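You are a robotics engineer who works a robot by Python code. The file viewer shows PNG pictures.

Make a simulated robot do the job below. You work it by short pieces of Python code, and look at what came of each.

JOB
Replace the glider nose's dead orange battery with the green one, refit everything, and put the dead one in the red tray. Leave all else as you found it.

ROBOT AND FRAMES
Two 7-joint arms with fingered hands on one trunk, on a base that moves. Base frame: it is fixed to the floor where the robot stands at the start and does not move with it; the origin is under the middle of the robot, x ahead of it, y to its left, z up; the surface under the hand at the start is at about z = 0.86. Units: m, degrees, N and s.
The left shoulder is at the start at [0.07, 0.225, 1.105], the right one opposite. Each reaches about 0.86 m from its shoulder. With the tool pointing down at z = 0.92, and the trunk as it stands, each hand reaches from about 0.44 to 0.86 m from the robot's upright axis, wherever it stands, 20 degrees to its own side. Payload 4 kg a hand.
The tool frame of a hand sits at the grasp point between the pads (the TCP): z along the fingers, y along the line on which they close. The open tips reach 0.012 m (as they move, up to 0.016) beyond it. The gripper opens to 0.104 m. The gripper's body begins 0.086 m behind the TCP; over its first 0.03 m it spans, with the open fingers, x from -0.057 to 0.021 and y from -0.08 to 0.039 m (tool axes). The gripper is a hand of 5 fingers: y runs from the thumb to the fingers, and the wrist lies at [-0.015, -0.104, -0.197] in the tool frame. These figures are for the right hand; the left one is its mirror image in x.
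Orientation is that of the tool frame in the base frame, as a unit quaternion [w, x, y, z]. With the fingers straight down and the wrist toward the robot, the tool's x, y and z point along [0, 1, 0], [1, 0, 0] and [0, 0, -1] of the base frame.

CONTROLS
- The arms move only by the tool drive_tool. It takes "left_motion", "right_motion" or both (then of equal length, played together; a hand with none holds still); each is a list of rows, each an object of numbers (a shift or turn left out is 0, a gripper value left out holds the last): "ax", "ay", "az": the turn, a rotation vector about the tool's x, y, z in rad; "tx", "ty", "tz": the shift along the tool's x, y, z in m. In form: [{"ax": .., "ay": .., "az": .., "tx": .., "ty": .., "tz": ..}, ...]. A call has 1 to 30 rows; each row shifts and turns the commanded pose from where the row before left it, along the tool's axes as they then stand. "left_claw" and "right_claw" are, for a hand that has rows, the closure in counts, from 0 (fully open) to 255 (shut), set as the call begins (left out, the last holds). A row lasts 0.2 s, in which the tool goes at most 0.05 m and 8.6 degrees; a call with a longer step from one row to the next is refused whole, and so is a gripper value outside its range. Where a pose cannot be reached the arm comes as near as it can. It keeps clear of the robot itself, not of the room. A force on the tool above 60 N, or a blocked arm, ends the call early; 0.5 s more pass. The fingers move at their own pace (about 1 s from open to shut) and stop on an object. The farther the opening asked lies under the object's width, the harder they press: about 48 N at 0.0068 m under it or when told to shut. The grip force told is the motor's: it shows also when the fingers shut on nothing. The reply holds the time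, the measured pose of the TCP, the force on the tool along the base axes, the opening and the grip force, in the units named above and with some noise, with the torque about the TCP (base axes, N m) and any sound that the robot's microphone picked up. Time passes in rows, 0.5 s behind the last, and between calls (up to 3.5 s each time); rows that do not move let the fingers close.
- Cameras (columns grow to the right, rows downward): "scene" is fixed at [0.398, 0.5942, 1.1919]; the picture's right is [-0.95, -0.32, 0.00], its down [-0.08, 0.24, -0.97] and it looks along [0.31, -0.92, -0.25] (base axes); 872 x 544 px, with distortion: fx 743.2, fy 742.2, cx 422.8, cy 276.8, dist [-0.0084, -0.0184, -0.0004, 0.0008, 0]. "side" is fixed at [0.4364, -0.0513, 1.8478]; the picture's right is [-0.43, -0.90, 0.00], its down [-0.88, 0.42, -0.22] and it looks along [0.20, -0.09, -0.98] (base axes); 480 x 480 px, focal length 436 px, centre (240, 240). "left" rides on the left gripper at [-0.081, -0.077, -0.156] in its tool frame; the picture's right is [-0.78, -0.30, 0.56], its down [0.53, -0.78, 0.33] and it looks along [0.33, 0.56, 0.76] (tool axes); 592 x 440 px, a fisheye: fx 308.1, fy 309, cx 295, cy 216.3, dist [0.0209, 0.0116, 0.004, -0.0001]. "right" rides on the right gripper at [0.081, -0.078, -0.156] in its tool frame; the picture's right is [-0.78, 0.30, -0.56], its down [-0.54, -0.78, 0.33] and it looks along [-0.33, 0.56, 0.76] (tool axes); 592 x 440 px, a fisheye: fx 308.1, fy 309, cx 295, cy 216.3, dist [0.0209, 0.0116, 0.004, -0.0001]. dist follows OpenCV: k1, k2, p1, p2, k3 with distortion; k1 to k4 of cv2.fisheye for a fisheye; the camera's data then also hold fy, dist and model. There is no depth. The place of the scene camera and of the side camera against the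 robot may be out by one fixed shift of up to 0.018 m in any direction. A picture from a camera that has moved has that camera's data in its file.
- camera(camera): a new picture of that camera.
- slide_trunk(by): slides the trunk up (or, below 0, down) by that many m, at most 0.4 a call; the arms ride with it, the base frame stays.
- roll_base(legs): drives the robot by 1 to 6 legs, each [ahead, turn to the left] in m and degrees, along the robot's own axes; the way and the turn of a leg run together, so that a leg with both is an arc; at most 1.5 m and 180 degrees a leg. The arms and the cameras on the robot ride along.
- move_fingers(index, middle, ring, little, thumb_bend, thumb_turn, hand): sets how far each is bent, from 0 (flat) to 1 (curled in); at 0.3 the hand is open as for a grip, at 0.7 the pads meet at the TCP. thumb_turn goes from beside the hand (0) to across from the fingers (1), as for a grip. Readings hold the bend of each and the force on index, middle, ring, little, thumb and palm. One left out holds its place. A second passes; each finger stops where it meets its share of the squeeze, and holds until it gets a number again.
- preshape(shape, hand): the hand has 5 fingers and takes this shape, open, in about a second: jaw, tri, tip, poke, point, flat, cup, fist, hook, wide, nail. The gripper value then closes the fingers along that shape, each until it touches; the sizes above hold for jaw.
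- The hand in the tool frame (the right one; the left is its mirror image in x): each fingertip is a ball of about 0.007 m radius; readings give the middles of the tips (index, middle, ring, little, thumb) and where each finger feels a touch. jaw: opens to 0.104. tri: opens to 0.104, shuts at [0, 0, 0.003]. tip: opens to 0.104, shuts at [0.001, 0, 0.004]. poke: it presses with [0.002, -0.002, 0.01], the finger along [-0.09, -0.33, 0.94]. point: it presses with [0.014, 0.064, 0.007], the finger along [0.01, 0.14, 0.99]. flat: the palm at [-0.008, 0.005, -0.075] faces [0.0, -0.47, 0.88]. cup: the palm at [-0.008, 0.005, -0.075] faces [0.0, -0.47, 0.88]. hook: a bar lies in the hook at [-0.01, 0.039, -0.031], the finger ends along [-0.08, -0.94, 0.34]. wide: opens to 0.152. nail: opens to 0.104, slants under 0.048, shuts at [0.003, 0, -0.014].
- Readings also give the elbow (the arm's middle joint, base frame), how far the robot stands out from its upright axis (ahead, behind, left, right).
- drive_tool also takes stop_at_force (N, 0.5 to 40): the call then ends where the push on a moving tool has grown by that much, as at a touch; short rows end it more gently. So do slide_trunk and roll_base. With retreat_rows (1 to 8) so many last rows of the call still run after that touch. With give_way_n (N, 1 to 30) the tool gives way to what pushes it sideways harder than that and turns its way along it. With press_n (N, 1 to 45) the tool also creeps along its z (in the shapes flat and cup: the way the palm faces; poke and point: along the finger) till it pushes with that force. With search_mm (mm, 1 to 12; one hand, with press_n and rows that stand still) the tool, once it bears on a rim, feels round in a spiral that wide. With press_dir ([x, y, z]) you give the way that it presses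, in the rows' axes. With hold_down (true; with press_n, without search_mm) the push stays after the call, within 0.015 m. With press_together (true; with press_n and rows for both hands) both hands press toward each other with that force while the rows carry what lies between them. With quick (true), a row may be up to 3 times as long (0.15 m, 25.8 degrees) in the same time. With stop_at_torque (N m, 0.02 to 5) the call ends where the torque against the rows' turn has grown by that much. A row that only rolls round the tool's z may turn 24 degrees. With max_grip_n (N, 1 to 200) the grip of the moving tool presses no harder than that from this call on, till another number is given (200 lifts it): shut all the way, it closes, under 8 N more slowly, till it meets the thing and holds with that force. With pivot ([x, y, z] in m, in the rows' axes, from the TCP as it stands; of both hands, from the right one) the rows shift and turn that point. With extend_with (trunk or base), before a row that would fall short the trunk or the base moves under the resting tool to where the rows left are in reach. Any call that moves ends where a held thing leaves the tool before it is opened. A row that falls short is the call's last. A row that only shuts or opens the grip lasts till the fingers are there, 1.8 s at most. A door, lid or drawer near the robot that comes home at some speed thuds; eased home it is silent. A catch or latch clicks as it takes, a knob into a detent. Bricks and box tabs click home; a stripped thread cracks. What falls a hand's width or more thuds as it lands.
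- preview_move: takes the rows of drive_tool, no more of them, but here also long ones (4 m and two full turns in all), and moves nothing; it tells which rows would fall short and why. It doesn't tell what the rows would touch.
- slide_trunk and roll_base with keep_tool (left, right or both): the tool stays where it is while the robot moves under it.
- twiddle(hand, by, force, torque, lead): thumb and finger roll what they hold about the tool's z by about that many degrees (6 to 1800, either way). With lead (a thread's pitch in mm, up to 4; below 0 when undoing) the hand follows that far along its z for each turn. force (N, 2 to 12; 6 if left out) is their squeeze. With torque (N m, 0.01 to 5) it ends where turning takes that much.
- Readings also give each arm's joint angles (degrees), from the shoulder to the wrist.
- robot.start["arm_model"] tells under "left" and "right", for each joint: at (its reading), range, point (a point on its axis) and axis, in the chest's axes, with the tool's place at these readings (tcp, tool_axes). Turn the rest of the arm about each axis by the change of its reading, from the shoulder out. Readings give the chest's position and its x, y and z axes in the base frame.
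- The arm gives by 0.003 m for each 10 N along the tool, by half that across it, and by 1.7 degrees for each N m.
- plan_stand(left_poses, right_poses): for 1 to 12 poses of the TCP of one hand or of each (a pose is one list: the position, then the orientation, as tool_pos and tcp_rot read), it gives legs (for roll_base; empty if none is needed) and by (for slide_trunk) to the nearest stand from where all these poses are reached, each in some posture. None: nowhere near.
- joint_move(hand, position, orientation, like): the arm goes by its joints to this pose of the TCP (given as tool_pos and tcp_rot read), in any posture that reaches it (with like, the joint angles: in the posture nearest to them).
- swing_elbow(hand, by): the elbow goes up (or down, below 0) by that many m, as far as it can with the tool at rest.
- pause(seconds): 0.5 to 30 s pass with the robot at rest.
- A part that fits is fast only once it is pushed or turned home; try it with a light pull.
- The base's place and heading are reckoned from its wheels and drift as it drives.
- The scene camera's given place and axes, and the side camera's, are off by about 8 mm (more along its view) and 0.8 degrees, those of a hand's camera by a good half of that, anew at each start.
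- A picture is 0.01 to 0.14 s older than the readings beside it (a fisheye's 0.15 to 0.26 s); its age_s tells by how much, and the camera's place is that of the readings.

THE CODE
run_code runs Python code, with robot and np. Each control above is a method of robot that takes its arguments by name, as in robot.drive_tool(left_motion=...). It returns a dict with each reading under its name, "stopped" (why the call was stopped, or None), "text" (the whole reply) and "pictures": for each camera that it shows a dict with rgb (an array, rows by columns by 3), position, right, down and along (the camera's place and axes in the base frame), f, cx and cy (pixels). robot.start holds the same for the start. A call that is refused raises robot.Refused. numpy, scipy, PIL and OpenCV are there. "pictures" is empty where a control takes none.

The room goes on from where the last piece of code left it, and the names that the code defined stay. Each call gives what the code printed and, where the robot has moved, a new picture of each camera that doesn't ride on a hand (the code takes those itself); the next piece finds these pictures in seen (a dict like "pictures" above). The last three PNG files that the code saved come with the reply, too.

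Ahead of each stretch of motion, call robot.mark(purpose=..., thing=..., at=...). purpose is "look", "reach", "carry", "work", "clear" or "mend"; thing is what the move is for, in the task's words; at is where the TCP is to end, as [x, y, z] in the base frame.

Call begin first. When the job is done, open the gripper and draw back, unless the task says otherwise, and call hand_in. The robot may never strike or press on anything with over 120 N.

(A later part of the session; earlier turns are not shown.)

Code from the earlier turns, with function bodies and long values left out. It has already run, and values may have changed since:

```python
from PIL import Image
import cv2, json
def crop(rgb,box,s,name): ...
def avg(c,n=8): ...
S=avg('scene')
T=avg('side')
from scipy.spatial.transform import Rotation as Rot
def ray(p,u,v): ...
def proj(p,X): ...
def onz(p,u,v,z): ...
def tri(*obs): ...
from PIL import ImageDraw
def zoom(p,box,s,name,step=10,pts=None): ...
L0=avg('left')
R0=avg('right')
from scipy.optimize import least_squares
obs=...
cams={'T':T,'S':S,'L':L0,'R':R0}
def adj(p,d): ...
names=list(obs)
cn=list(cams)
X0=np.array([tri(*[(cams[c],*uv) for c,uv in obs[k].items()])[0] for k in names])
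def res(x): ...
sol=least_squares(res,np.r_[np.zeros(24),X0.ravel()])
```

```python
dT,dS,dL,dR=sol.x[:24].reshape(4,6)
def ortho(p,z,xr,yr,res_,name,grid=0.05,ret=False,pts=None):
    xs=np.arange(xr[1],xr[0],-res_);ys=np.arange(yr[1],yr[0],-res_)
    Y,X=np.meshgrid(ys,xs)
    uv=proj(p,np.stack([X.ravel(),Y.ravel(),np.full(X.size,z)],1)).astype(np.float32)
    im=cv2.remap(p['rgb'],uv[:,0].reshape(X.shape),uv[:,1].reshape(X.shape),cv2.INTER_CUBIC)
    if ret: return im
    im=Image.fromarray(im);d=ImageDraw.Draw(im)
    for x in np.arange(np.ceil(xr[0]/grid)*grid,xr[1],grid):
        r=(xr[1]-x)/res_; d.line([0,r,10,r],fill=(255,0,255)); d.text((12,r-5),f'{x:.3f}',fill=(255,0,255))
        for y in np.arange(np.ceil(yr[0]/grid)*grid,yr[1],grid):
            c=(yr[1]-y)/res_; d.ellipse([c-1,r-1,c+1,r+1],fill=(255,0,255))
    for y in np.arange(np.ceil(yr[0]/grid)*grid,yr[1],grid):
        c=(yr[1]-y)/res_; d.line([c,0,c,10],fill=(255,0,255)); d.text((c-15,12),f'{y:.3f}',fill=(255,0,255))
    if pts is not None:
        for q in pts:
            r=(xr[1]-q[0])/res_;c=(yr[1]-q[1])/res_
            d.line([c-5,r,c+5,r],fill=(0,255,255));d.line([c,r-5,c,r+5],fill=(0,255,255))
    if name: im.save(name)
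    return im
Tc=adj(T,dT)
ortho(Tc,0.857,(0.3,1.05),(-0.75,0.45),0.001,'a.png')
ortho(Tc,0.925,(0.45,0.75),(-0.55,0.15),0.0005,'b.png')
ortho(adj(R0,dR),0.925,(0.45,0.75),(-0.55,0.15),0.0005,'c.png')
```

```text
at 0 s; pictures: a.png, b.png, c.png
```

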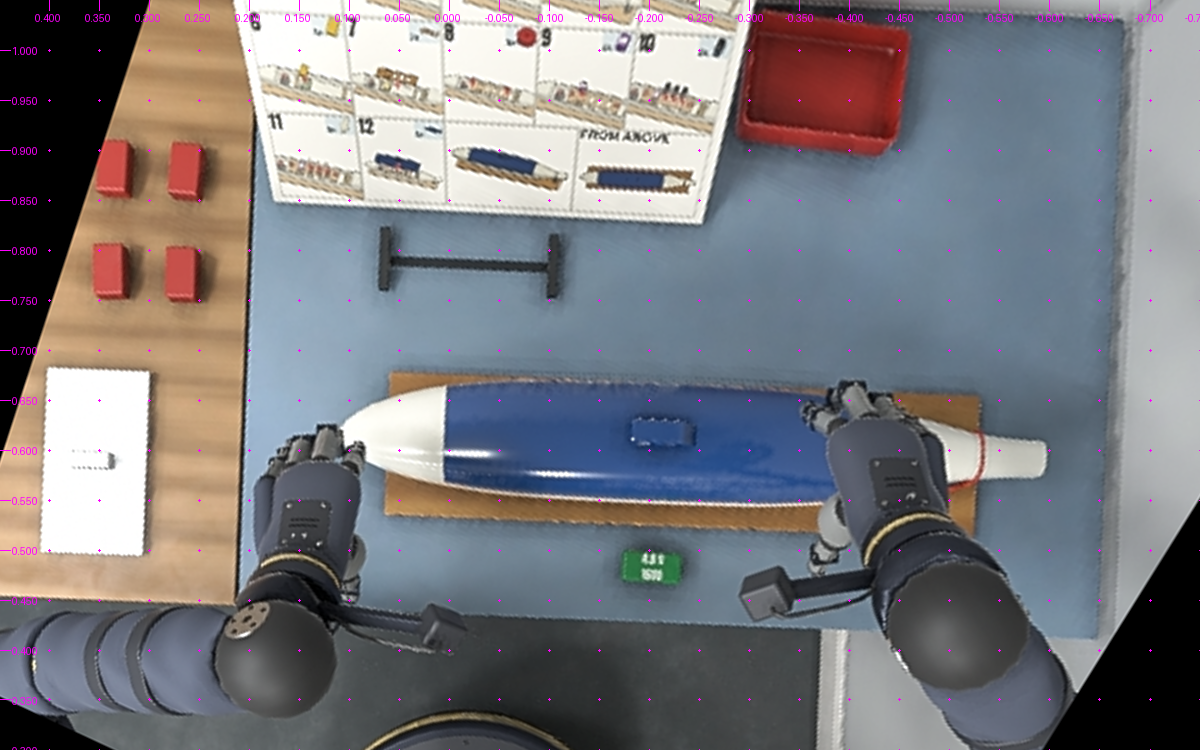

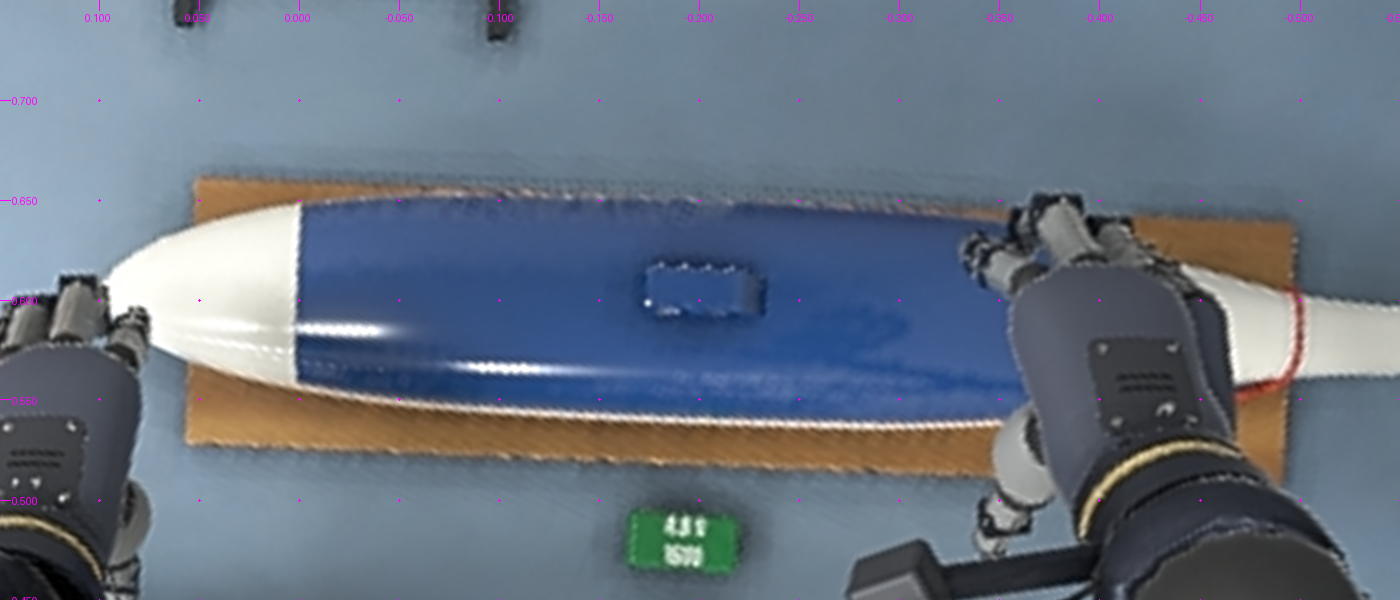

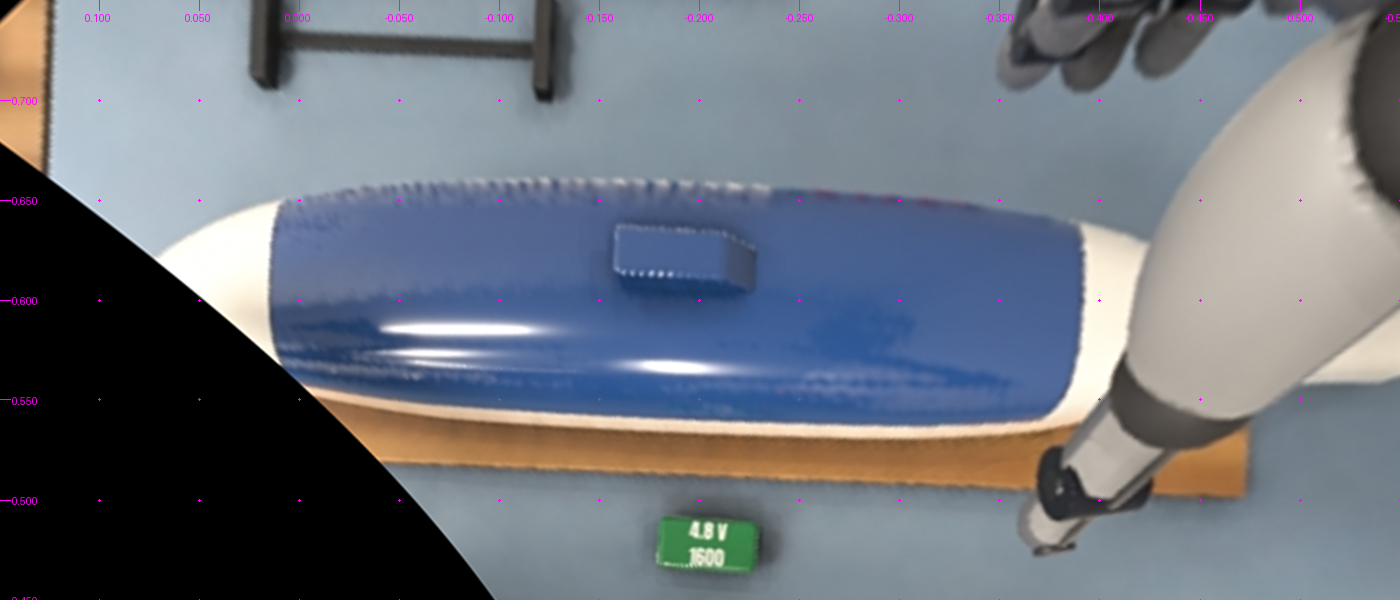

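```python
from scipy.spatial.transform import Slerp
from scipy.interpolate import PchipInterpolator
R_down=np.array([[0,1,0],[1,0,0],[0,0,-1.]])
def Rd(yaw=0,pitch=0,roll=0):
    # yaw about base z; pitch>0: fingers point forward (wrist back); roll about base x
    return Rot.from_euler('z',yaw,degrees=True).as_matrix()@Rot.from_euler('y',-pitch,degrees=True).as_matrix()@Rot.from_euler('x',roll,degrees=True).as_matrix()@R_down
def q2R(q): return Rot.from_quat([q[1],q[2],q[3],q[0]]).as_matrix()
def R2q(R):
    q=Rot.from_matrix(R).as_quat();return [float(q[3]),float(q[0]),float(q[1]),float(q[2])]
r=robot.camera(camera='side');print(r.keys()); print(r['text'])
YAW=-2.4
def ps(hand,poses):
    r=robot.plan_stand(**{hand+'_poses':[list(map(float,p))+R2q(R) for p,R in poses]});return r['text']
print(ps('right',[((0.596,-0.19,0.978),Rd(YAW)),((0.74,-0.36,0.91),Rd(YAW))]))
print(ps('right',[((0.785,-0.02,0.89),Rd(YAW))]))
print(ps('left',[((0.785,-0.02,0.89),Rd(YAW)),((0.6,-0.17,0.92),Rd(YAW))]))
print(ps('right',[((0.485,-0.2,0.87),Rd(YAW+90)),((0.6,-0.11,0.9),Rd(YAW))]))
for pit in [0,20,35,50]:
    print(pit,ps('right',[((0.93,-0.36,0.88),Rd(-10,pit))]))
```

```text
dict_keys(['stopped', 'text', 'taken', 'pictures'])
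taken
legs: [[0.075, 0.0]]
by: 0.0
legs: [[0.15, 0.0]]
by: 0.0
legs: [[0.15, 0.0]]
by: 0.0
legs: []
by: 0.0
0 legs: [[0.0, -14.0], [0.3092, 0.0], [0.0, 14.0]]
by: 0.0
20 legs: [[0.225, 0.0]]
by: 0.0
35 legs: [[0.225, 0.0]]
by: 0.0
50 legs: [[0.15, 0.0]]
by: -0.1
at 0 s; pictures: scene, side
```

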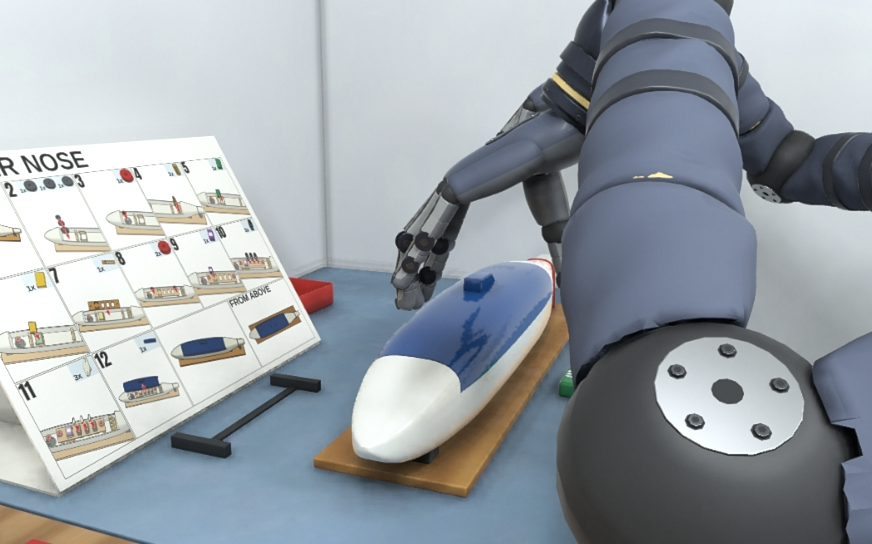

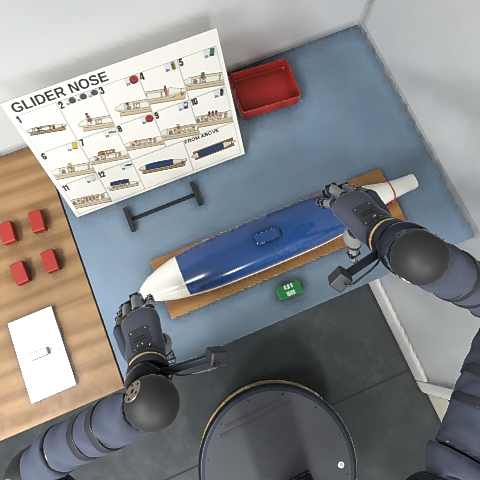

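```python
for z in [0,0.15,0.3,0.5,1.1]: print(z,proj(Tc,[[0,0,z],[0.27,0,z]]).round(0).tolist())
AM=robot.start['arm_model']
def fk(hand,q,chest=np.array([0.0012,0,1.1053])):
    m=AM[hand];Rm=np.eye(3);t=np.zeros(3);pts=[]
    for i in range(7):
        a=np.array(m['axis'][i]);p=np.array(m['point'][i])
        pts.append(Rm@p+t+chest)
        Ri=Rot.from_rotvec(a/np.linalg.norm(a)*np.radians(q[i]-m['at'][i])).as_matrix()
        t=t+Rm@(p-Ri@p);Rm=Rm@Ri
    return Rm@np.array(m['tcp'])+t+chest, Rm@np.array(m['tool_axes']).T, np.array(pts)
def ik(hand,p,R,q0=None,chest=np.array([0.0012,0,1.1053])):
    m=AM[hand];lo,hi=np.array(m['range']).T
    q0=np.array(m['at']) if q0 is None else np.array(q0)
    q0=np.clip(q0,lo+.5,hi-.5)
    def f(q):
        P_,R_,_=fk(hand,q,chest)
        return np.r_[(P_-p)*1000,Rot.from_matrix(R_@R.T).as_rotvec()*200,(q-q0)*0.003]
    s=least_squares(f,q0,bounds=(lo,hi))
    return s.x.round(1),round(float(np.linalg.norm(s.fun[:6])),2),fk(hand,s.x,chest)[2][3].round(3)
for bx in [0,0.08,0.12,0.15]:
    ch=np.array([0.0012+bx,0,1.1053]);print('base',bx)
    for nm,h,p,R in [('block','right',(0.596,-0.19,0.978),Rd(YAW)),('canopy down','right',(0.74,-0.36,0.91),Rd(YAW)),('stand R','right',(0.785,-0.02,0.89),Rd(YAW)),('stand L','left',(0.785,-0.02,0.89),Rd(YAW)),('green','right',(0.485,-0.2,0.87),Rd(YAW)),('green90','right',(0.485,-0.2,0.87),Rd(YAW+90)),('greenL','left',(0.485,-0.2,0.87),Rd(YAW-90)),('bay90','right',(0.6,-0.11,0.9),Rd(YAW+90)),('tray0','right',(0.93,-0.36,0.88),Rd(-10,0)),('tray30','right',(0.93,-0.36,0.88),Rd(-10,30))]:
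        print('  ',nm,ik(h,np.array(p),R,chest=ch))
```

```text
0 [[275.0, 448.0], [246.0, 382.0]]
0.15 [[278.0, 458.0], [246.0, 386.0]]
0.3 [[282.0, 470.0], [246.0, 391.0]]
0.5 [[288.0, 491.0], [247.0, 398.0]]
1.1 [[331.0, 630.0], [251.0, 448.0]]
base 0
   block (array([  73.3,   40.4,  -54.8,  103.8, -129.1,   94.7, -128.6]), 0.0, array([ 0.325, -0.426,  1.041]))
   canopy down (array([  73.9,   37.7,  -53.7,   56.6, -124.7,   67.9, -165.3]), 0.0, array([ 0.335, -0.414,  1.042]))
   stand R (array([  85. ,  -10.9,  -65.5,   15.5, -134.5,   59.4, -147.8]), 0.0, array([ 0.391, -0.145,  1.086]))
   stand L (array([ 85.8, -17.5, -52.9,   7.2,  36.3, -54.8,  25.5]), 6.98, array([0.381, 0.111, 1.095]))
   green (array([  54.1,   53.7,  -56.6,  129.1, -138.6,   90.4, -114.9]), 0.0, array([ 0.247, -0.481,  0.992]))
   green90 (array([ 126.4,   48.1, -147. ,  124.8, -110.8,   18.5, -172. ]), 90.14, array([ 0.265, -0.463,  1.227]))
   greenL (array([ 63.3,  -7.7, -58.8,  72.2,  68.1, -77.5, -26.1]), 0.0, array([0.366, 0.164, 0.969]))
   bay90 (array([ 124.9,   27.3, -147. ,  105.9,  -99.1,    3.7, -172. ]), 98.69, array([ 0.325, -0.366,  1.262]))
   tray0 (array([  82.7,   12.5,  -54.1,    7.2, -131.1,   34.2, -171.9]), 94.47, array([ 0.396, -0.28 ,  1.076]))
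   tray30 (array([  78.5,   12.8,  -70.7,    7.2, -131.6,   10.8, -155.3]), 44.16, array([ 0.392, -0.28 ,  1.047]))
base 0.08
   block (array([  70.3,   46.9,  -52.3,  121.5, -125.7,  101.3, -119.4]), 0.0, array([ 0.378, -0.455,  1.037]))
   canopy down (array([  65.3,   51.6,  -51.2,   83.2, -124. ,   72.9, -153.7]), 0.0, array([ 0.353, -0.474,  1.026]))
   stand R (array([  75.5,    8.2,  -66.7,   64.1, -141.8,   79. , -127.4]), 0.0, array([ 0.472, -0.254,  1.031]))
   stand L (array([ 75.6,   2.8, -65.5,  59.1,  37.6, -76.8,  48.4]), 0.0, array([0.473, 0.223, 1.031]))
   green (array([  46.7,   58.1,  -52.6,  144. , -139.8,   96.8, -108.5]), 2.95, array([ 0.296, -0.497,  0.985]))
   green90 (array([ 129.4,   54.1, -147. ,  136.4, -110.1,   26.5, -172. ]), 76.76, array([ 0.318, -0.486,  1.221]))
   greenL (array([ 61.1,  -3.6, -65.4,  90.5,  65.6, -77. , -10.7]), 0.0, array([0.442, 0.186, 0.954]))
   bay90 (array([ 129.5,   31.6, -147. ,  117.9,  -98.3,    7.7, -172. ]), 77.95, array([ 0.383, -0.388,  1.275]))
   tray0 (array([  86.9,   15.5,  -95.6,    9.9,  -89.9,   42.9, -172. ]), 33.68, array([ 0.474, -0.294,  1.086]))
   tray30 (array([  68. ,   28.4,  -55.5,   42.4, -155.2,   29.5, -141.3]), 0.0, array([ 0.432, -0.367,  1.005]))
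base 0.12
   block (array([  69.3,   49.6,  -50.9,  129.6, -123.2,  104.3, -114.6]), 0.0, array([ 0.407, -0.466,  1.038]))
   canopy down (array([  61.7,   58. ,  -50.1,   93.6, -122.9,   73.7, -149. ]), 0.0, array([ 0.362, -0.497,  1.028]))
   stand R (array([  73. ,   12.4,  -66.7,   76.8, -143. ,   84.9, -122. ]), 0.0, array([ 0.505, -0.278,  1.018]))
   stand L (array([ 73.1,   7.2, -66.2,  72.4,  36.5, -82.9,  54.3]), 0.0, array([0.509, 0.248, 1.017]))
   green (array([  41.6,   53.9,  -44.9,  144. , -135.3,  104.2, -111.6]), 31.76, array([ 0.338, -0.483,  0.961]))
   green90 (array([ 130.5,   57.2, -147. ,  142.1, -109.8,   30.4, -172. ]), 70.55, array([ 0.345, -0.496,  1.215]))
   greenL (array([ 60.8,  -2.7, -68.7,  98. ,  63.7, -76.8,  -3.2]), 0.0, array([0.481, 0.191, 0.951]))
   bay90 (array([ 131.5,   33.8, -147. ,  123.6,  -97.8,    9.6, -172. ]), 67.75, array([ 0.412, -0.399,  1.279]))
   tray0 (array([  87.9,   18.5,  -95. ,   14.2,  -90.1,   48.8, -172. ]), 5.63, array([ 0.51 , -0.311,  1.092]))
   tray30 (array([  61. ,   36.2,  -51.9,   60.7, -160.5,   37.2, -135.1]), 0.0, array([ 0.438, -0.407,  0.983]))
base 0.15
   block (array([  69. ,   51.3,  -49.9,  135.5, -121. ,  106.5, -110.7]), 0.0, array([ 0.429, -0.473,  1.039]))
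   canopy down (array([  59.5,   63. ,  -49.8,  100.8, -121.7,   73.5, -145.6]), 0.0, array([ 0.368, -0.512,  1.034]))
   stand R (array([  71.4,   14.8,  -66.8,   85.1, -143.6,   89. , -118.3]), 0.0, array([ 0.53 , -0.292,  1.01 ]))
   stand L (array([ 71.5,   9.6, -66.6,  80.9,  35.9, -87.1,  58.2]), 0.0, array([0.535, 0.262, 1.009]))
   green (array([  38.6,   50. ,  -40.1,  144. , -132.4,  110.7, -113.3]), 52.74, array([ 0.371, -0.469,  0.941]))
   green90 (array([ 130.4,   56.9, -147. ,  144. , -107.9,   31.6, -172. ]), 67.16, array([ 0.376, -0.495,  1.215]))
   greenL (array([ 60.8,  -2.5, -71.3, 103. ,  62. , -76.8,   2.4]), 0.0, array([0.511, 0.192, 0.951]))
   bay90 (array([ 133. ,   35.4, -147. ,  127.8,  -97.4,   11.1, -172. ]), 60.13, array([ 0.434, -0.407,  1.281]))
   tray0 (array([  77.2,   28. ,  -56.9,   37.8, -128.5,   61.1, -163.2]), 0.0, array([ 0.515, -0.365,  1.05 ]))
   tray30 (array([  56.7,   41.1,  -50.2,   71.2, -162.4,   41.3, -131.6]), 0.0, array([ 0.444, -0.43 ,  0.974]))
at 0 s; pictures: none, as the robot has not moved
```

```python
def ikpath(hand,poses,q0=None,chest=None,n=6):
    q=np.array(AM[hand]['at']) if q0 is None else np.array(q0)
    p0,R0_,_=fk(hand,q,chest);out=[]
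    for p,R in poses:
        sl=Slerp([0,1],Rot.from_matrix([R0_,R]))
        for s in np.linspace(0,1,n+1)[1:]:
            q,e,el=ik(hand,p0+(np.array(p)-p0)*s,sl(s).as_matrix(),q,chest)
        out.append((q.tolist(),e,el.tolist()));p0,R0_=np.array(p),R
    return out
for bx in [0.08,0.10]:
    ch=np.array([0.0012+bx,0,1.1053]);print('base',bx)
    for nm,h,p,R in [('green L0','left',(0.485,-0.2,0.87),Rd(YAW)),('green L-90','left',(0.485,-0.2,0.87),Rd(YAW-90)),('bay L0','left',(0.6,-0.11,0.9),Rd(YAW)),('bay L-90','left',(0.6,-0.11,0.9),Rd(YAW-90)),('bay R90','right',(0.6,-0.11,0.9),Rd(YAW+90)),('bay R-90','right',(0.6,-0.11,0.9),Rd(YAW-90)),('tray10','right',(0.935,-0.35,0.875),Rd(0,10)),('tray20','right',(0.935,-0.35,0.875),Rd(0,20))]:
        print('  ',nm,ikpath(h,[(p,R)],chest=ch))
```

```text
base 0.08
   green L0 [([69.3, -15.9, -82.1, 93.4, 32.0, -109.1, 91.7], 0.0, [0.444, 0.116, 0.998])]
   green L-90 [([64.3, -2.2, -68.9, 90.5, 68.6, -73.6, -9.3], 0.0, [0.451, 0.193, 0.969])]
   bay L0 [([71.2, -0.3, -71.8, 93.5, 33.6, -101.9, 75.0], 0.0, [0.465, 0.204, 1.005])]
   bay L-90 [([67.6, 5.2, -57.7, 78.1, 78.7, -80.1, -29.9], 0.0, [0.46, 0.238, 0.99])]
   bay R90 [([129.5, 31.6, -147.0, 117.9, -98.3, 7.7, -172.0], 77.95, [0.383, -0.388, 1.275])]
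   bay R-90 [([98.8, 14.4, -103.2, 87.4, -91.6, 115.0, -17.8], 0.0, [0.472, -0.288, 1.15])]
   tray10 [([86.0, 22.3, -98.4, 23.4, -90.0, 32.2, -172.0], 24.29, [0.463, -0.332, 1.08])]
   tray20 [([84.3, 25.3, -98.5, 27.4, -90.0, 22.7, -172.0], 7.32, [0.456, -0.348, 1.072])]
base 0.1
   green L0 [([70.1, -16.6, -83.8, 95.9, 33.8, -110.8, 95.3], 0.0, [0.464, 0.112, 1.002])]
   green L-90 [([63.9, -1.9, -70.1, 94.3, 67.3, -73.7, -5.6], 0.0, [0.47, 0.196, 0.967])]
   bay L0 [([70.7, -0.2, -72.4, 97.2, 33.6, -104.5, 77.5], 0.0, [0.484, 0.205, 1.002])]
   bay L-90 [([66.6, 6.6, -58.4, 83.4, 78.0, -80.0, -26.2], 0.0, [0.478, 0.246, 0.984])]
   bay R90 [([130.5, 32.7, -147.0, 120.8, -98.0, 8.7, -172.0], 72.84, [0.397, -0.394, 1.277])]
   bay R-90 [([99.4, 15.5, -103.4, 92.2, -89.6, 115.0, -13.8], 0.0, [0.491, -0.294, 1.154])]
   tray10 [([86.5, 25.5, -98.0, 28.2, -90.0, 34.3, -172.0], 12.12, [0.477, -0.349, 1.084])]
   tray20 [([74.1, 29.2, -63.1, 36.8, -120.1, 33.2, -172.0], 0.0, [0.459, -0.37, 1.033])]
at 0 s; pictures: none, as the robot has not moved
```

```python
ST=dict(robot.start)
def keep(r,show=None):
    for k,v in r.items():
        if k not in('pictures','text'): ST[k]=v
    if r.get('stopped'): print('STOPPED:',r['stopped'])
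    if show:
        h=show
        print(f"t={r['time']} {h} pos",r[h+'_tool_pos'],'ypr',ypr(q2R(r[h+'_tcp_rot'])),'F',r[h+'_contact_force'],'Tq',r[h+'_torque'],'w',r[h+'_width'],'g',r[h+'_grasp_force'],'ff',r[h+'_finger forces'])
        for l in r['text'].split('\n'):
            key=l.split(':')[0]
            if not(key.startswith('left_') or key.startswith('right_') or key in('time','trunk travel left (down, up)','robot x, y, heading','stands out','chest position','chest axes')): print('   >',l)
    return r
def ypr(R):
    e=Rot.from_matrix(R@R_down.T).as_euler('ZYX',degrees=True);return [round(e[0],1),round(-e[1],1),round(e[2],1)]
def pose(h): return np.array(ST[h+'_tool_pos'],float),q2R(ST[h+'_tcp_rot'])
def rows_for(h,wps,v=0.15,w=35,n=None,start=None,ease=True):
    """smooth path from the present pose through waypoints [(pos,R)]; v m/s, w deg/s mean speeds"""
    p0,R0_=pose(h) if start is None else start
    Ps=[p0]+[np.array(p,float) for p,R in wps];Rs=[R0_]
    for p,R in wps: Rs.append(Rs[-1] if R is None else R)
    t=[0]
    for i in range(1,len(Ps)):
        a=np.degrees(Rot.from_matrix(Rs[i-1].T@Rs[i]).magnitude())
        t.append(t[-1]+max(np.linalg.norm(Ps[i]-Ps[i-1])/v,a/w,1e-3))
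    t=np.array(t);N=n or max(2,int(np.ceil(t[-1]/0.2))+(1 if ease else 0))
    fp=PchipInterpolator(t,np.array(Ps));sl=Slerp(t,Rot.from_matrix(Rs))
    while True:
        s=np.linspace(0,1,N+1)
        if ease: s=0.35*s+0.65*(3*s**2-2*s**3)
        tt=np.clip(s*t[-1],0,t[-1]);PP=fp(tt);RR=sl(tt).as_matrix()
        rows=[];ok=True
        for k in range(N):
            d=RR[k].T@(PP[k+1]-PP[k]);a=Rot.from_matrix(RR[k].T@RR[k+1]).as_rotvec()
            if np.linalg.norm(d)>0.049 or np.degrees(np.linalg.norm(a))>8.4: ok=False
            rows.append(dict(tx=float(d[0]),ty=float(d[1]),tz=float(d[2]),ax=float(a[0]),ay=float(a[1]),az=float(a[2])))
        if ok or n: break
        N+=1
    return rows
def go(h,wps,v=0.15,w=35,claw=None,still=0,n=None,ease=True,**kw):
    rows=rows_for(h,wps,v,w,n,ease=ease)+[{}]*still
    rows=[r_ if r_ else {'tx':0.0} for r_ in rows]
    if claw is not None: kw[h+'_claw']=int(claw)
    while len(rows)>30:
        r=keep(robot.drive_tool(**{h+'_motion':rows[:30]},**kw));rows=rows[30:]
        if r['stopped']: return r
    return keep(robot.drive_tool(**{h+'_motion':rows},**kw),h)
def prev(h,wps,v=0.15,w=35):
    print(robot.preview_move(**{h+'_motion':rows_for(h,wps,v,w)[:30]})['text'])
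robot.mark(purpose='reach',thing='canopy',at=[0.623,-0.297,1.085])
r=keep(robot.roll_base(legs=[[0.09,0]]),'right');print(r['text'])
L1=avg('left');R1=avg('right');T1=avg('side')
Image.fromarray(L1['rgb']).resize((1184,880),Image.BICUBIC).save('a.png');Image.fromarray(R1['rgb']).resize((1184,880),Image.BICUBIC).save('b.png')
```

```text
t=1.7 right pos [0.6228, -0.2967, 1.0864] ypr [np.float64(0.0), np.float64(0.1), np.float64(-0.1)] F [-0.1, 0.2, 0.7] Tq [0.02, -0.01, 0.03] w 0.1036 g 0.0 ff [0.0, 0.0, 0.0, 0.1, 0.0, 0.1]
time: 1.7
left_tool_pos: [0.6004, 0.0674, 1.0304]
left_tcp_rot: [0.0, 0.706, 0.708, 0.0]
left_contact_force: [-0.3, 0.3, 0.0]
left_torque: [-0.01, -0.03, 0.05]
left_width: 0.1038
left_grasp_force: 0.0
left_shape: jaw
left_bend: [0.3, 0.3, 0.3, 0.3, 0.3, 0.97]
left_finger forces: [0.1, 0.0, 0.0, 0.1, 0.0, 0.1]
left_fingertips: [[-0.0059, 0.0582, 0.0024], [0.0113, 0.0585, 0.0037], [0.0279, 0.0596, 0.0004], [0.043, 0.0574, -0.0188], [-0.0006, -0.0591, 0.0024]]
left_joint angles: [78.4, 22.8, -53.0, 113.3, 51.0, -115.2, 66.4]
left_elbow: [0.4655, 0.3381, 1.0553]
right_tool_pos: [0.6228, -0.2967, 1.0864]
right_tcp_rot: [0.001, 0.707, 0.707, 0.0]
right_contact_force: [-0.1, 0.2, 0.7]
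right_torque: [0.02, -0.01, 0.03]
right_width: 0.1036
right_grasp_force: 0.0
right_shape: jaw
right_bend: [0.3, 0.3, 0.3, 0.3, 0.3, 0.97]
right_finger forces: [0.0, 0.0, 0.0, 0.1, 0.0, 0.1]
right_fingertips: [[0.0062, 0.0582, 0.0027], [-0.0106, 0.0587, 0.0047], [-0.0283, 0.0585, 0.0001], [-0.0431, 0.0572, -0.0185], [0.0003, -0.0585, 0.0014]]
right_joint angles: [80.8, 56.1, -43.4, 107.8, -111.3, 102.1, -140.8]
right_elbow: [0.3555, -0.4893, 1.0891]
trunk travel left (down, up): [-0.6, 0.34]
robot x, y, heading: [0.0925, -0.0004, -0.1]
stands out: [0.608, 0.27, 0.412, 0.571]
chest position: [0.0881, 0.0012, 1.1048]
chest axes: [[1.0, 0.0011, 0.0009], [-0.0011, 1.0, 0.0], [-0.0009, 0.0, 1.0]]
at 2 s; pictures: scene, side, a.png, b.png
```

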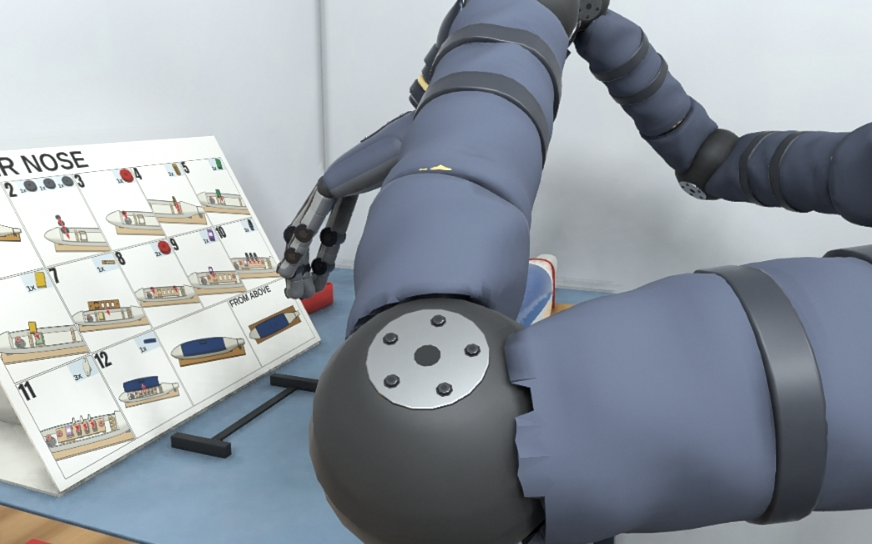

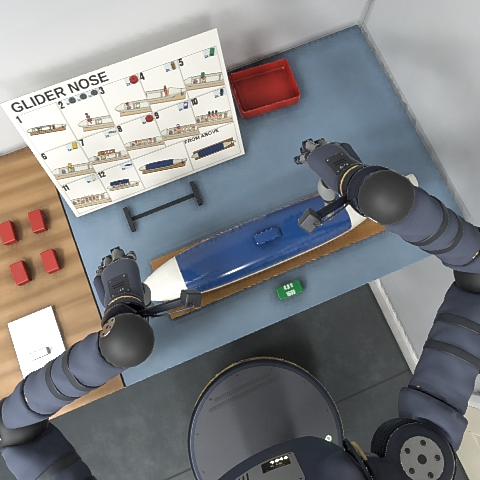

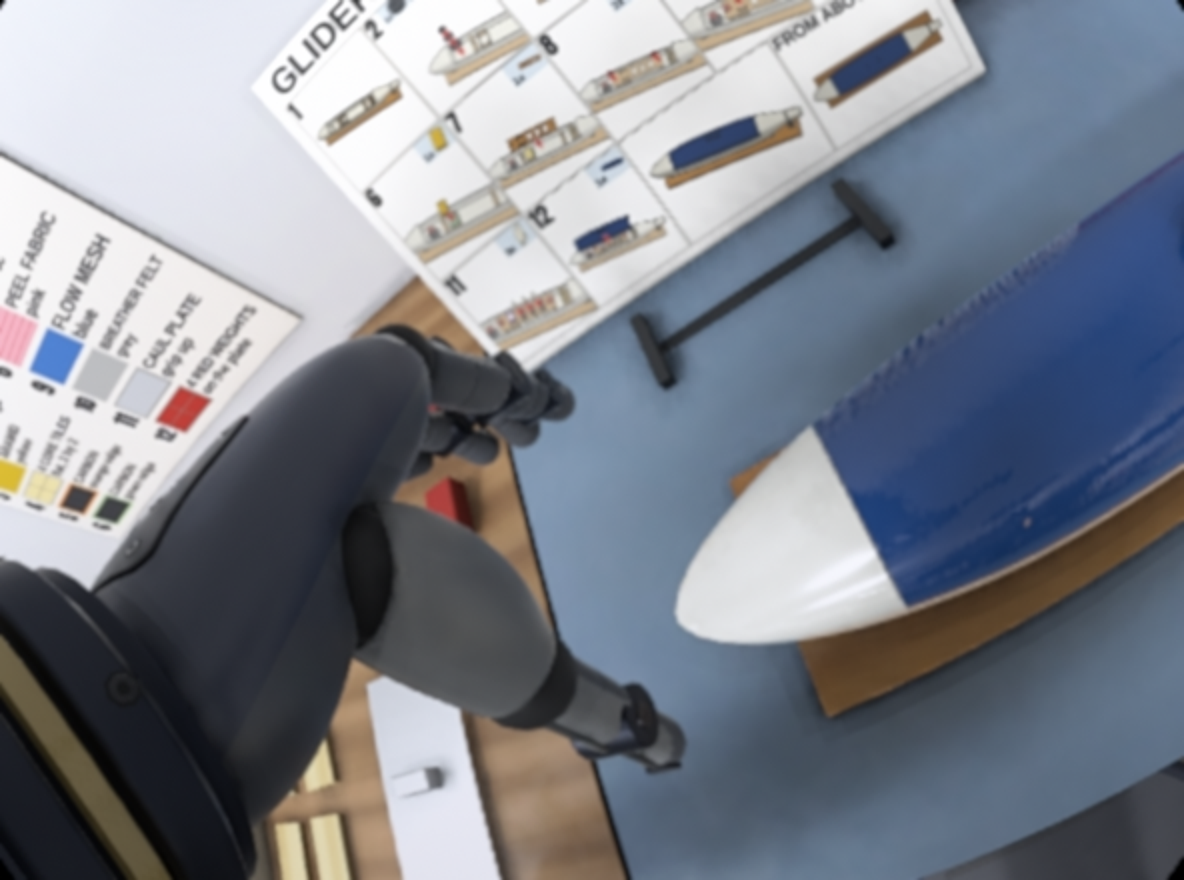

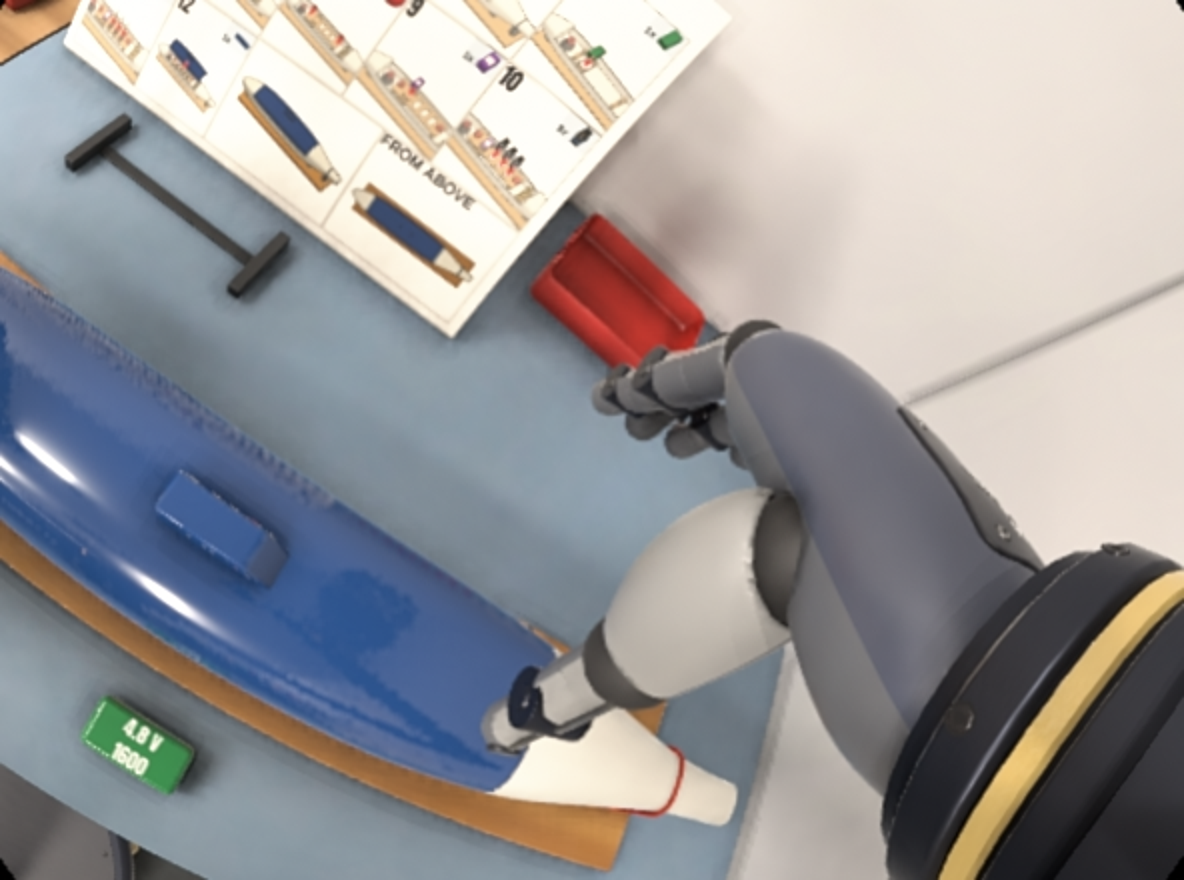

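```python
def tool_of(p,h):
    # tool pose from the camera's given pose
    c={'right':([0.081,-0.078,-0.156]),'left':([-0.081,-0.077,-0.156])}[h]
    return None
# camera-in-tool from the start data
CT={}
for h,p in(('left',L0),('right',R0)):
    tp=np.array(robot.start[h+'_tool_pos']);tR=q2R(robot.start[h+'_tcp_rot'])
    CT[h]=(tR.T@(p['position']-tp),tR.T@np.stack([p['right'],p['down'],p['along']],1))
    print(h,CT[h][0].round(4),CT[h][1].round(4))
for h,p in(('left',L1),('right',R1)):
    tp,tR=pose(h);print(h,(tR.T@(p['position']-tp)).round(4),(tR.T@np.stack([p['right'],p['down'],p['along']],1)).round(4))
A=[robot.camera(camera='right')['pictures']['right'] for i in range(6)]
print([a['position'] for a in A])
zoom(R1,(20,40,180,420),3.5,'a.png',10)
tp,tR=pose('right')
zoom(R1,(220,140,400,400),5,'b.png',10,pts=proj(R1,tp+np.array(ST['right_fingertips'])@tR.T))
tp,tR=pose('left')
zoom(L1,(230,20,510,400),3.5,'c.png',10,pts=proj(L1,tp+np.array(ST['left_fingertips'])@tR.T))
```

```text
left [-0.0809 -0.0774 -0.1552] [[-0.7762  0.5346  0.3341]
 [-0.2964 -0.7771  0.5552]
 [ 0.5564  0.3319  0.7617]]
right [ 0.08   -0.0772 -0.156 ] [[-0.777  -0.5352 -0.3313]
 [ 0.2976 -0.7762  0.5559]
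 [-0.5547  0.3334  0.7625]]
left [-0.0811 -0.0781 -0.1562] [[-0.776   0.5356  0.3331]
 [-0.2966 -0.776   0.5566]
 [ 0.5567  0.3331  0.761 ]]
right [ 0.0801 -0.0791 -0.1549] [[-0.776  -0.5356 -0.3331]
 [ 0.2969 -0.7762  0.5563]
 [-0.5565  0.3329  0.7614]]
[array([ 0.5435, -0.2164,  1.2411]), array([ 0.5435, -0.2164,  1.2411]), array([ 0.5435, -0.2164,  1.2411]), array([ 0.5435, -0.2164,  1.2411]), array([ 0.5435, -0.2164,  1.2411]), array([ 0.5435, -0.2164,  1.2411])]
at 2 s; pictures: a.png, b.png, c.png
```

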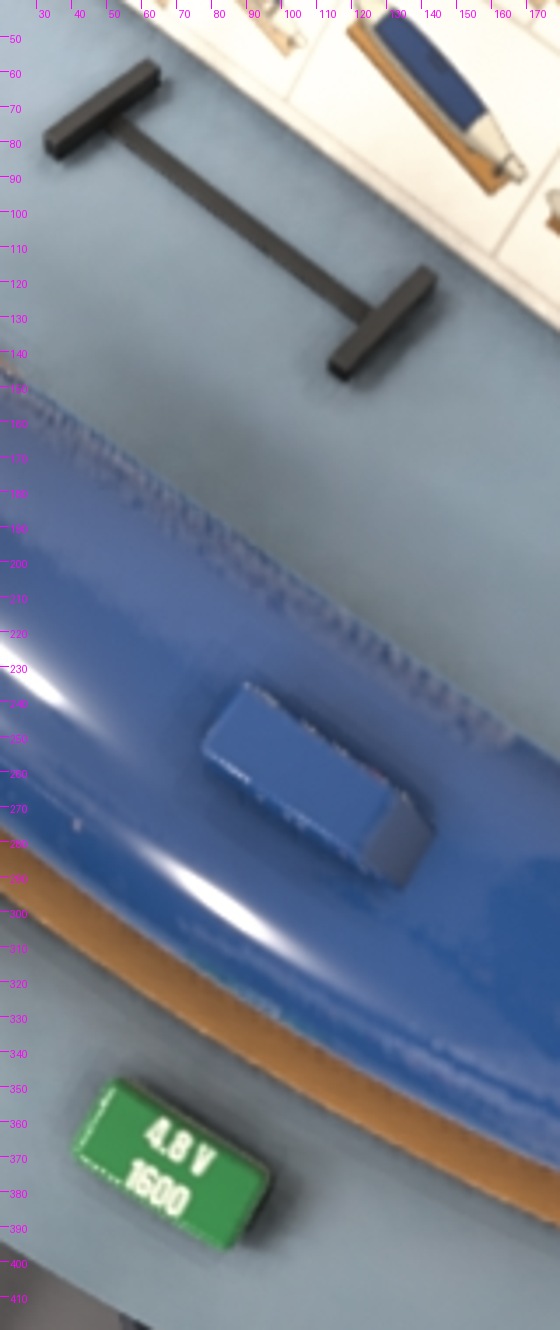

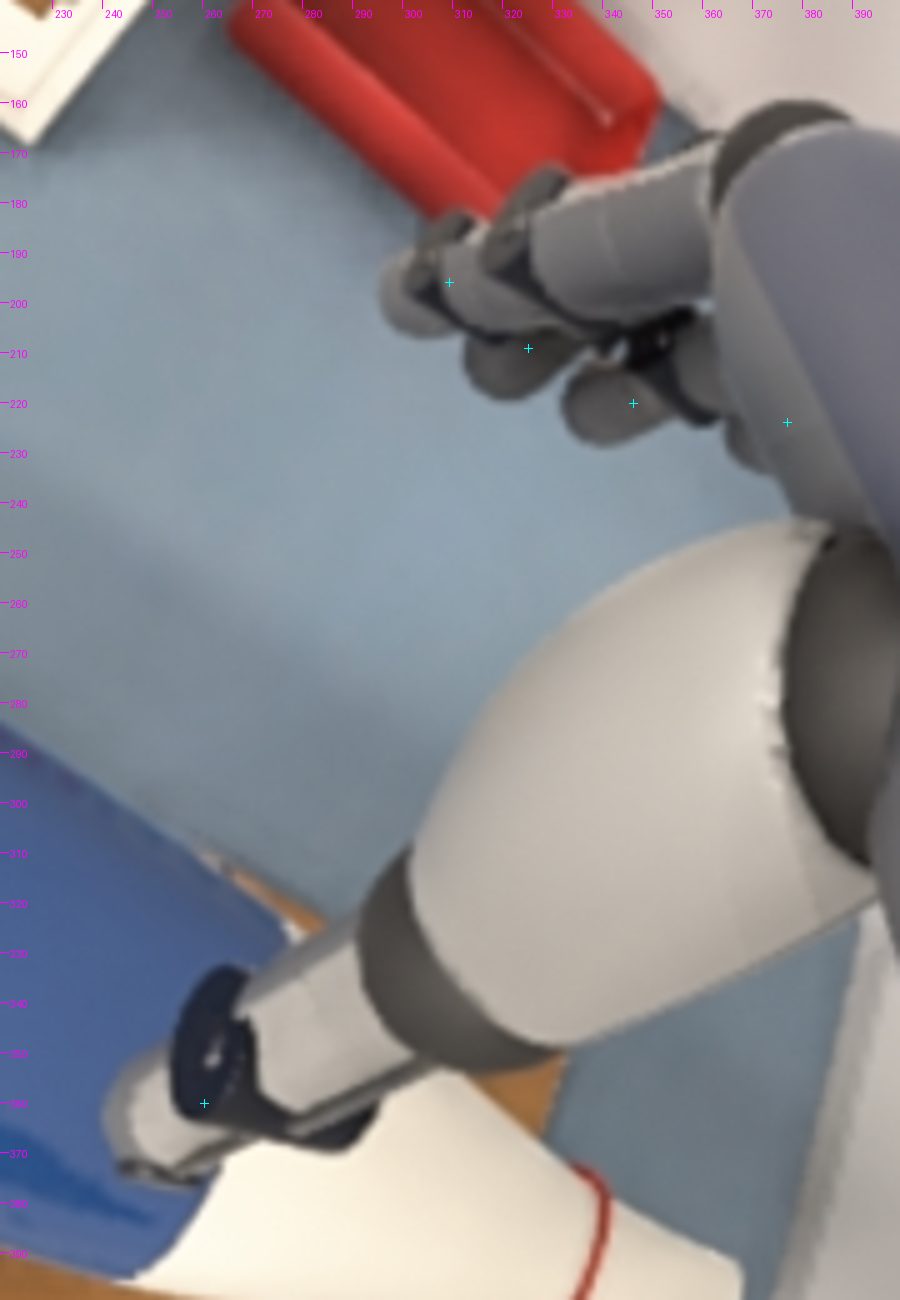

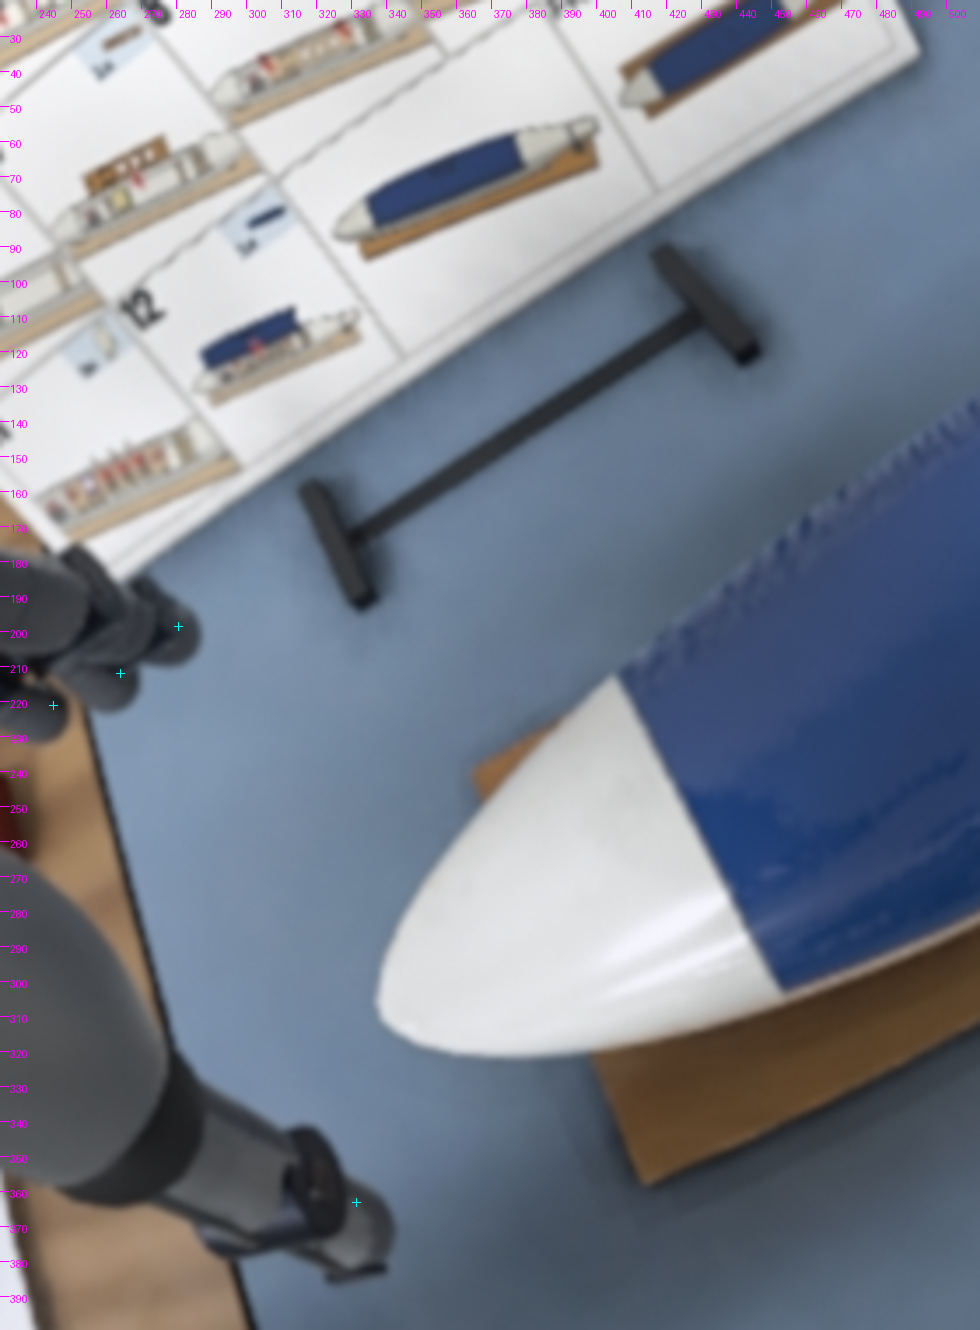

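```python
CT={'left':(np.array([-0.081,-0.0775,-0.1558]),np.array([[-0.776,0.5356,0.333],[-0.2967,-0.7762,0.5564],[0.5566,0.3328,0.7612]])),
    'right':(np.array([0.081,-0.0775,-0.1558]),np.array([[-0.776,-0.5356,-0.333],[0.2967,-0.7762,0.5564],[-0.5566,0.3328,0.7612]]))}
def cadj(p,d,drift=None):
    q=dict(p);Rc=np.stack([p['right'],p['down'],p['along']],1)
    pos=np.array(p['position'])+Rc@d[:3];Rc=Rc@Rot.from_rotvec(d[3:]).as_matrix()
    if drift is not None:
        Rz=Rot.from_euler('z',drift[2]).as_matrix();pos=Rz@pos+np.array([drift[0],drift[1],0]);Rc=Rz@Rc
    q['position']=pos;q['right'],q['down'],q['along']=Rc.T
    return q
def toolcam(h):
    p=dict(R0);p['position']=CT[h][0];p['right'],p['down'],p['along']=CT[h][1].T;return p
# name:(picture, camera, taken before the roll)
PIC={'T':(T,'side',0),'S':(S,'scene',0),'L':(L0,'left',1),'R':(R0,'right',1),'L1':(L1,'left',0),'R1':(R1,'right',0)}
def add(pic,d):
    for k,uv in d.items(): obs.setdefault(k,{})[pic]=uv
def Z(box,s): return lambda x,y:(box[0]+x/s-.5,box[1]+y/s-.5)
z=Z((20,40),3.5)
add('R1',{'s_nf':z(153,64),'s_nn':z(49,140),'s_tf':z(429,271),'s_tn':z(337,364),'b_ff':z(247,682),'b_fn':z(201,748),'b_rf':z(403,790),'b_rn':z(358,860),
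 'g_nf':z(117,1077),'g_tf':z(270,1175),'g_tn':z(230,1250),'g_nn':z(73,1152)})
add('R1',{'ib_r':Z((220,140),5)(34,146)})
z=Z((230,20),3.5)
add('L1',{'s_nf':z(310,484),'s_nn':z(364,592),'s_tf':z(661,247),'s_tn':z(750,343),'ib_r':z(921,53),'wood_nn':z(646,1184),'wood_nf':z(472,769),'can_fn':z(784,993)})
FT=[('right',ST['right_fingertips'][0],(304,198.5)),('right',ST['right_fingertips'][1],(321,210.5)),('right',ST['right_fingertips'][2],(340.5,220)),('right',ST['right_fingertips'][4],(251.5,362)),
    ('left',ST['left_fingertips'][0],(278.5,201)),('left',ST['left_fingertips'][1],(261,214.5)),('left',ST['left_fingertips'][2],(241,223.5)),('left',ST['left_fingertips'][4],(330.5,370))]
CAL={c:np.zeros(6) for c in['side','scene','left','right']};PT={};PD={};DRIFT=np.zeros(3);PRIOR=[]
def BA(verbose=True,ftsig=1.5):
    global DRIFT
    cn=list(CAL);pn=[k for k in PIC if PIC[k][1] in('left','right')];names=[k for k in obs if len(obs[k])>1]
    for k in names:
        if k not in PT: PT[k]=tri(*[(cam(c),*uv) for c,uv in obs[k].items()])[0]
    n0=27+6*len(pn)
    def res(x):
        r=[];D={}
        for i,c in enumerate(cn):
            d=x[6*i:6*i+6];D[c]=d;sp,sr=(0.012,0.010) if c in('side','scene') else (0.003,0.005)
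            r+=list(d[:3]/sp)+list(d[3:]/sr)
        dr=x[24:27];r+=list(dr/np.array([0.003,0.002,0.003]));C={}
        for k,(p,c,pre) in PIC.items():
            d=D[c]
            if k in pn:
                e=x[27+6*pn.index(k):33+6*pn.index(k)];r+=list(e[:3]/0.0006)+list(e[3:]/0.0015);d=d+e
            C[k]=cadj(p,d,dr if pre else None)
        X=x[n0:].reshape(-1,3)
        for c in PIC:
            idx=[i for i,k in enumerate(names) if c in obs[k]]
            if idx: r+=list(((proj(C[c],X[idx])-np.array([obs[names[i]][c] for i in idx]))/0.7).ravel())
        for h,P_,uv in FT: r+=list((proj(cadj(toolcam(h),D[h]),np.array(P_))[0]-uv)/ftsig)
        for k,ax,val,sg in PRIOR: r.append((X[names.index(k)][ax]-val)/sg)
        return np.array(r)
    x0=np.r_[np.concatenate([CAL[c] for c in cn]),DRIFT,np.concatenate([PD.get(k,np.zeros(6)) for k in pn]),np.array([PT[k] for k in names]).ravel()]
    s=least_squares(res,x0,loss='soft_l1',f_scale=2,x_scale=1e-3,max_nfev=30)
    for i,c in enumerate(cn): CAL[c]=s.x[6*i:6*i+6]
    DRIFT=s.x[24:27]
    for i,k in enumerate(pn): PD[k]=s.x[27+6*i:33+6*i]
    for k,X in zip(names,s.x[n0:].reshape(-1,3)): PT[k]=X
    print('cost',s.cost,'n',len(s.fun)-len(x0),'drift',DRIFT.round(4))
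    for c in cn: print(c,CAL[c].round(4))
    if verbose:
        for k in (names if verbose is True else verbose): print(k,PT[k].round(4),{c:(proj(cam(c),PT[k])[0]-uv).round(1).tolist() for c,uv in obs[k].items() if np.abs(proj(cam(c),PT[k])[0]-uv).max()>1.3})
def cam(k):
    p,c,pre=PIC[k];return cadj(p,CAL[c]+PD.get(k,0),DRIFT if pre else None)
def snap(c,name,n=6):
    PIC[name]=(avg(c,n),c,0);return cam(name)
BA()
for h,P_,uv in FT: print(h,(proj(cadj(toolcam(h),CAL[h]),np.array(P_))[0]-uv).round(1))
```

```text
cost 36.2367171244525 n 112 drift [-0.0032 -0.0005  0.0001]
side [ 0.0105  0.0086  0.0024  0.0084 -0.0027 -0.0065]
scene [ 0.0153  0.0117  0.0139  0.0064 -0.0131 -0.0031]
left [ 0.0018 -0.002   0.0044 -0.0024 -0.0029  0.0017]
right [ 0.0032 -0.0001  0.0002 -0.0053  0.0034  0.0013]
wood_nn [0.533  0.0593 0.8665] {}
wood_nf [0.6732 0.0546 0.8663] {}
can_fn [ 0.5567 -0.0019  0.9218] {}
b_ff [ 0.6043 -0.1708  0.9806] {}
b_fn [ 0.5852 -0.1697  0.9809] {'L': [1.6, -0.7]}
b_rf [ 0.6024 -0.2157  0.9784] {}
b_rn [ 0.5832 -0.2149  0.9784] {'L': [-1.5, 0.5]}
s_nf [0.8157 0.0595 0.8683] {}
s_nn [0.7561 0.0605 0.8682] {}
s_tf [ 0.8098 -0.1072  0.8671] {}
s_tn [ 0.7495 -0.1049  0.8677] {}
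ib_r [ 0.8246 -0.2542  0.8598] {}
g_nf [ 0.4975 -0.1768  0.8652] {}
g_tf [ 0.4941 -0.2327  0.8664] {}
g_tn [ 0.4663 -0.2306  0.8677] {}
g_nn [ 0.47   -0.1746  0.8682] {}
right [-0.5 -1.2]
right [-1.6 -0.1]
right [0.1 1.2]
right [ 2.  -0.2]
left [-0.1 -0.2]
left [ 0.5 -0.2]
left [1.1 0.2]
left [-0.5  0.2]
at 2 s; pictures: none, as the robot has not moved
```

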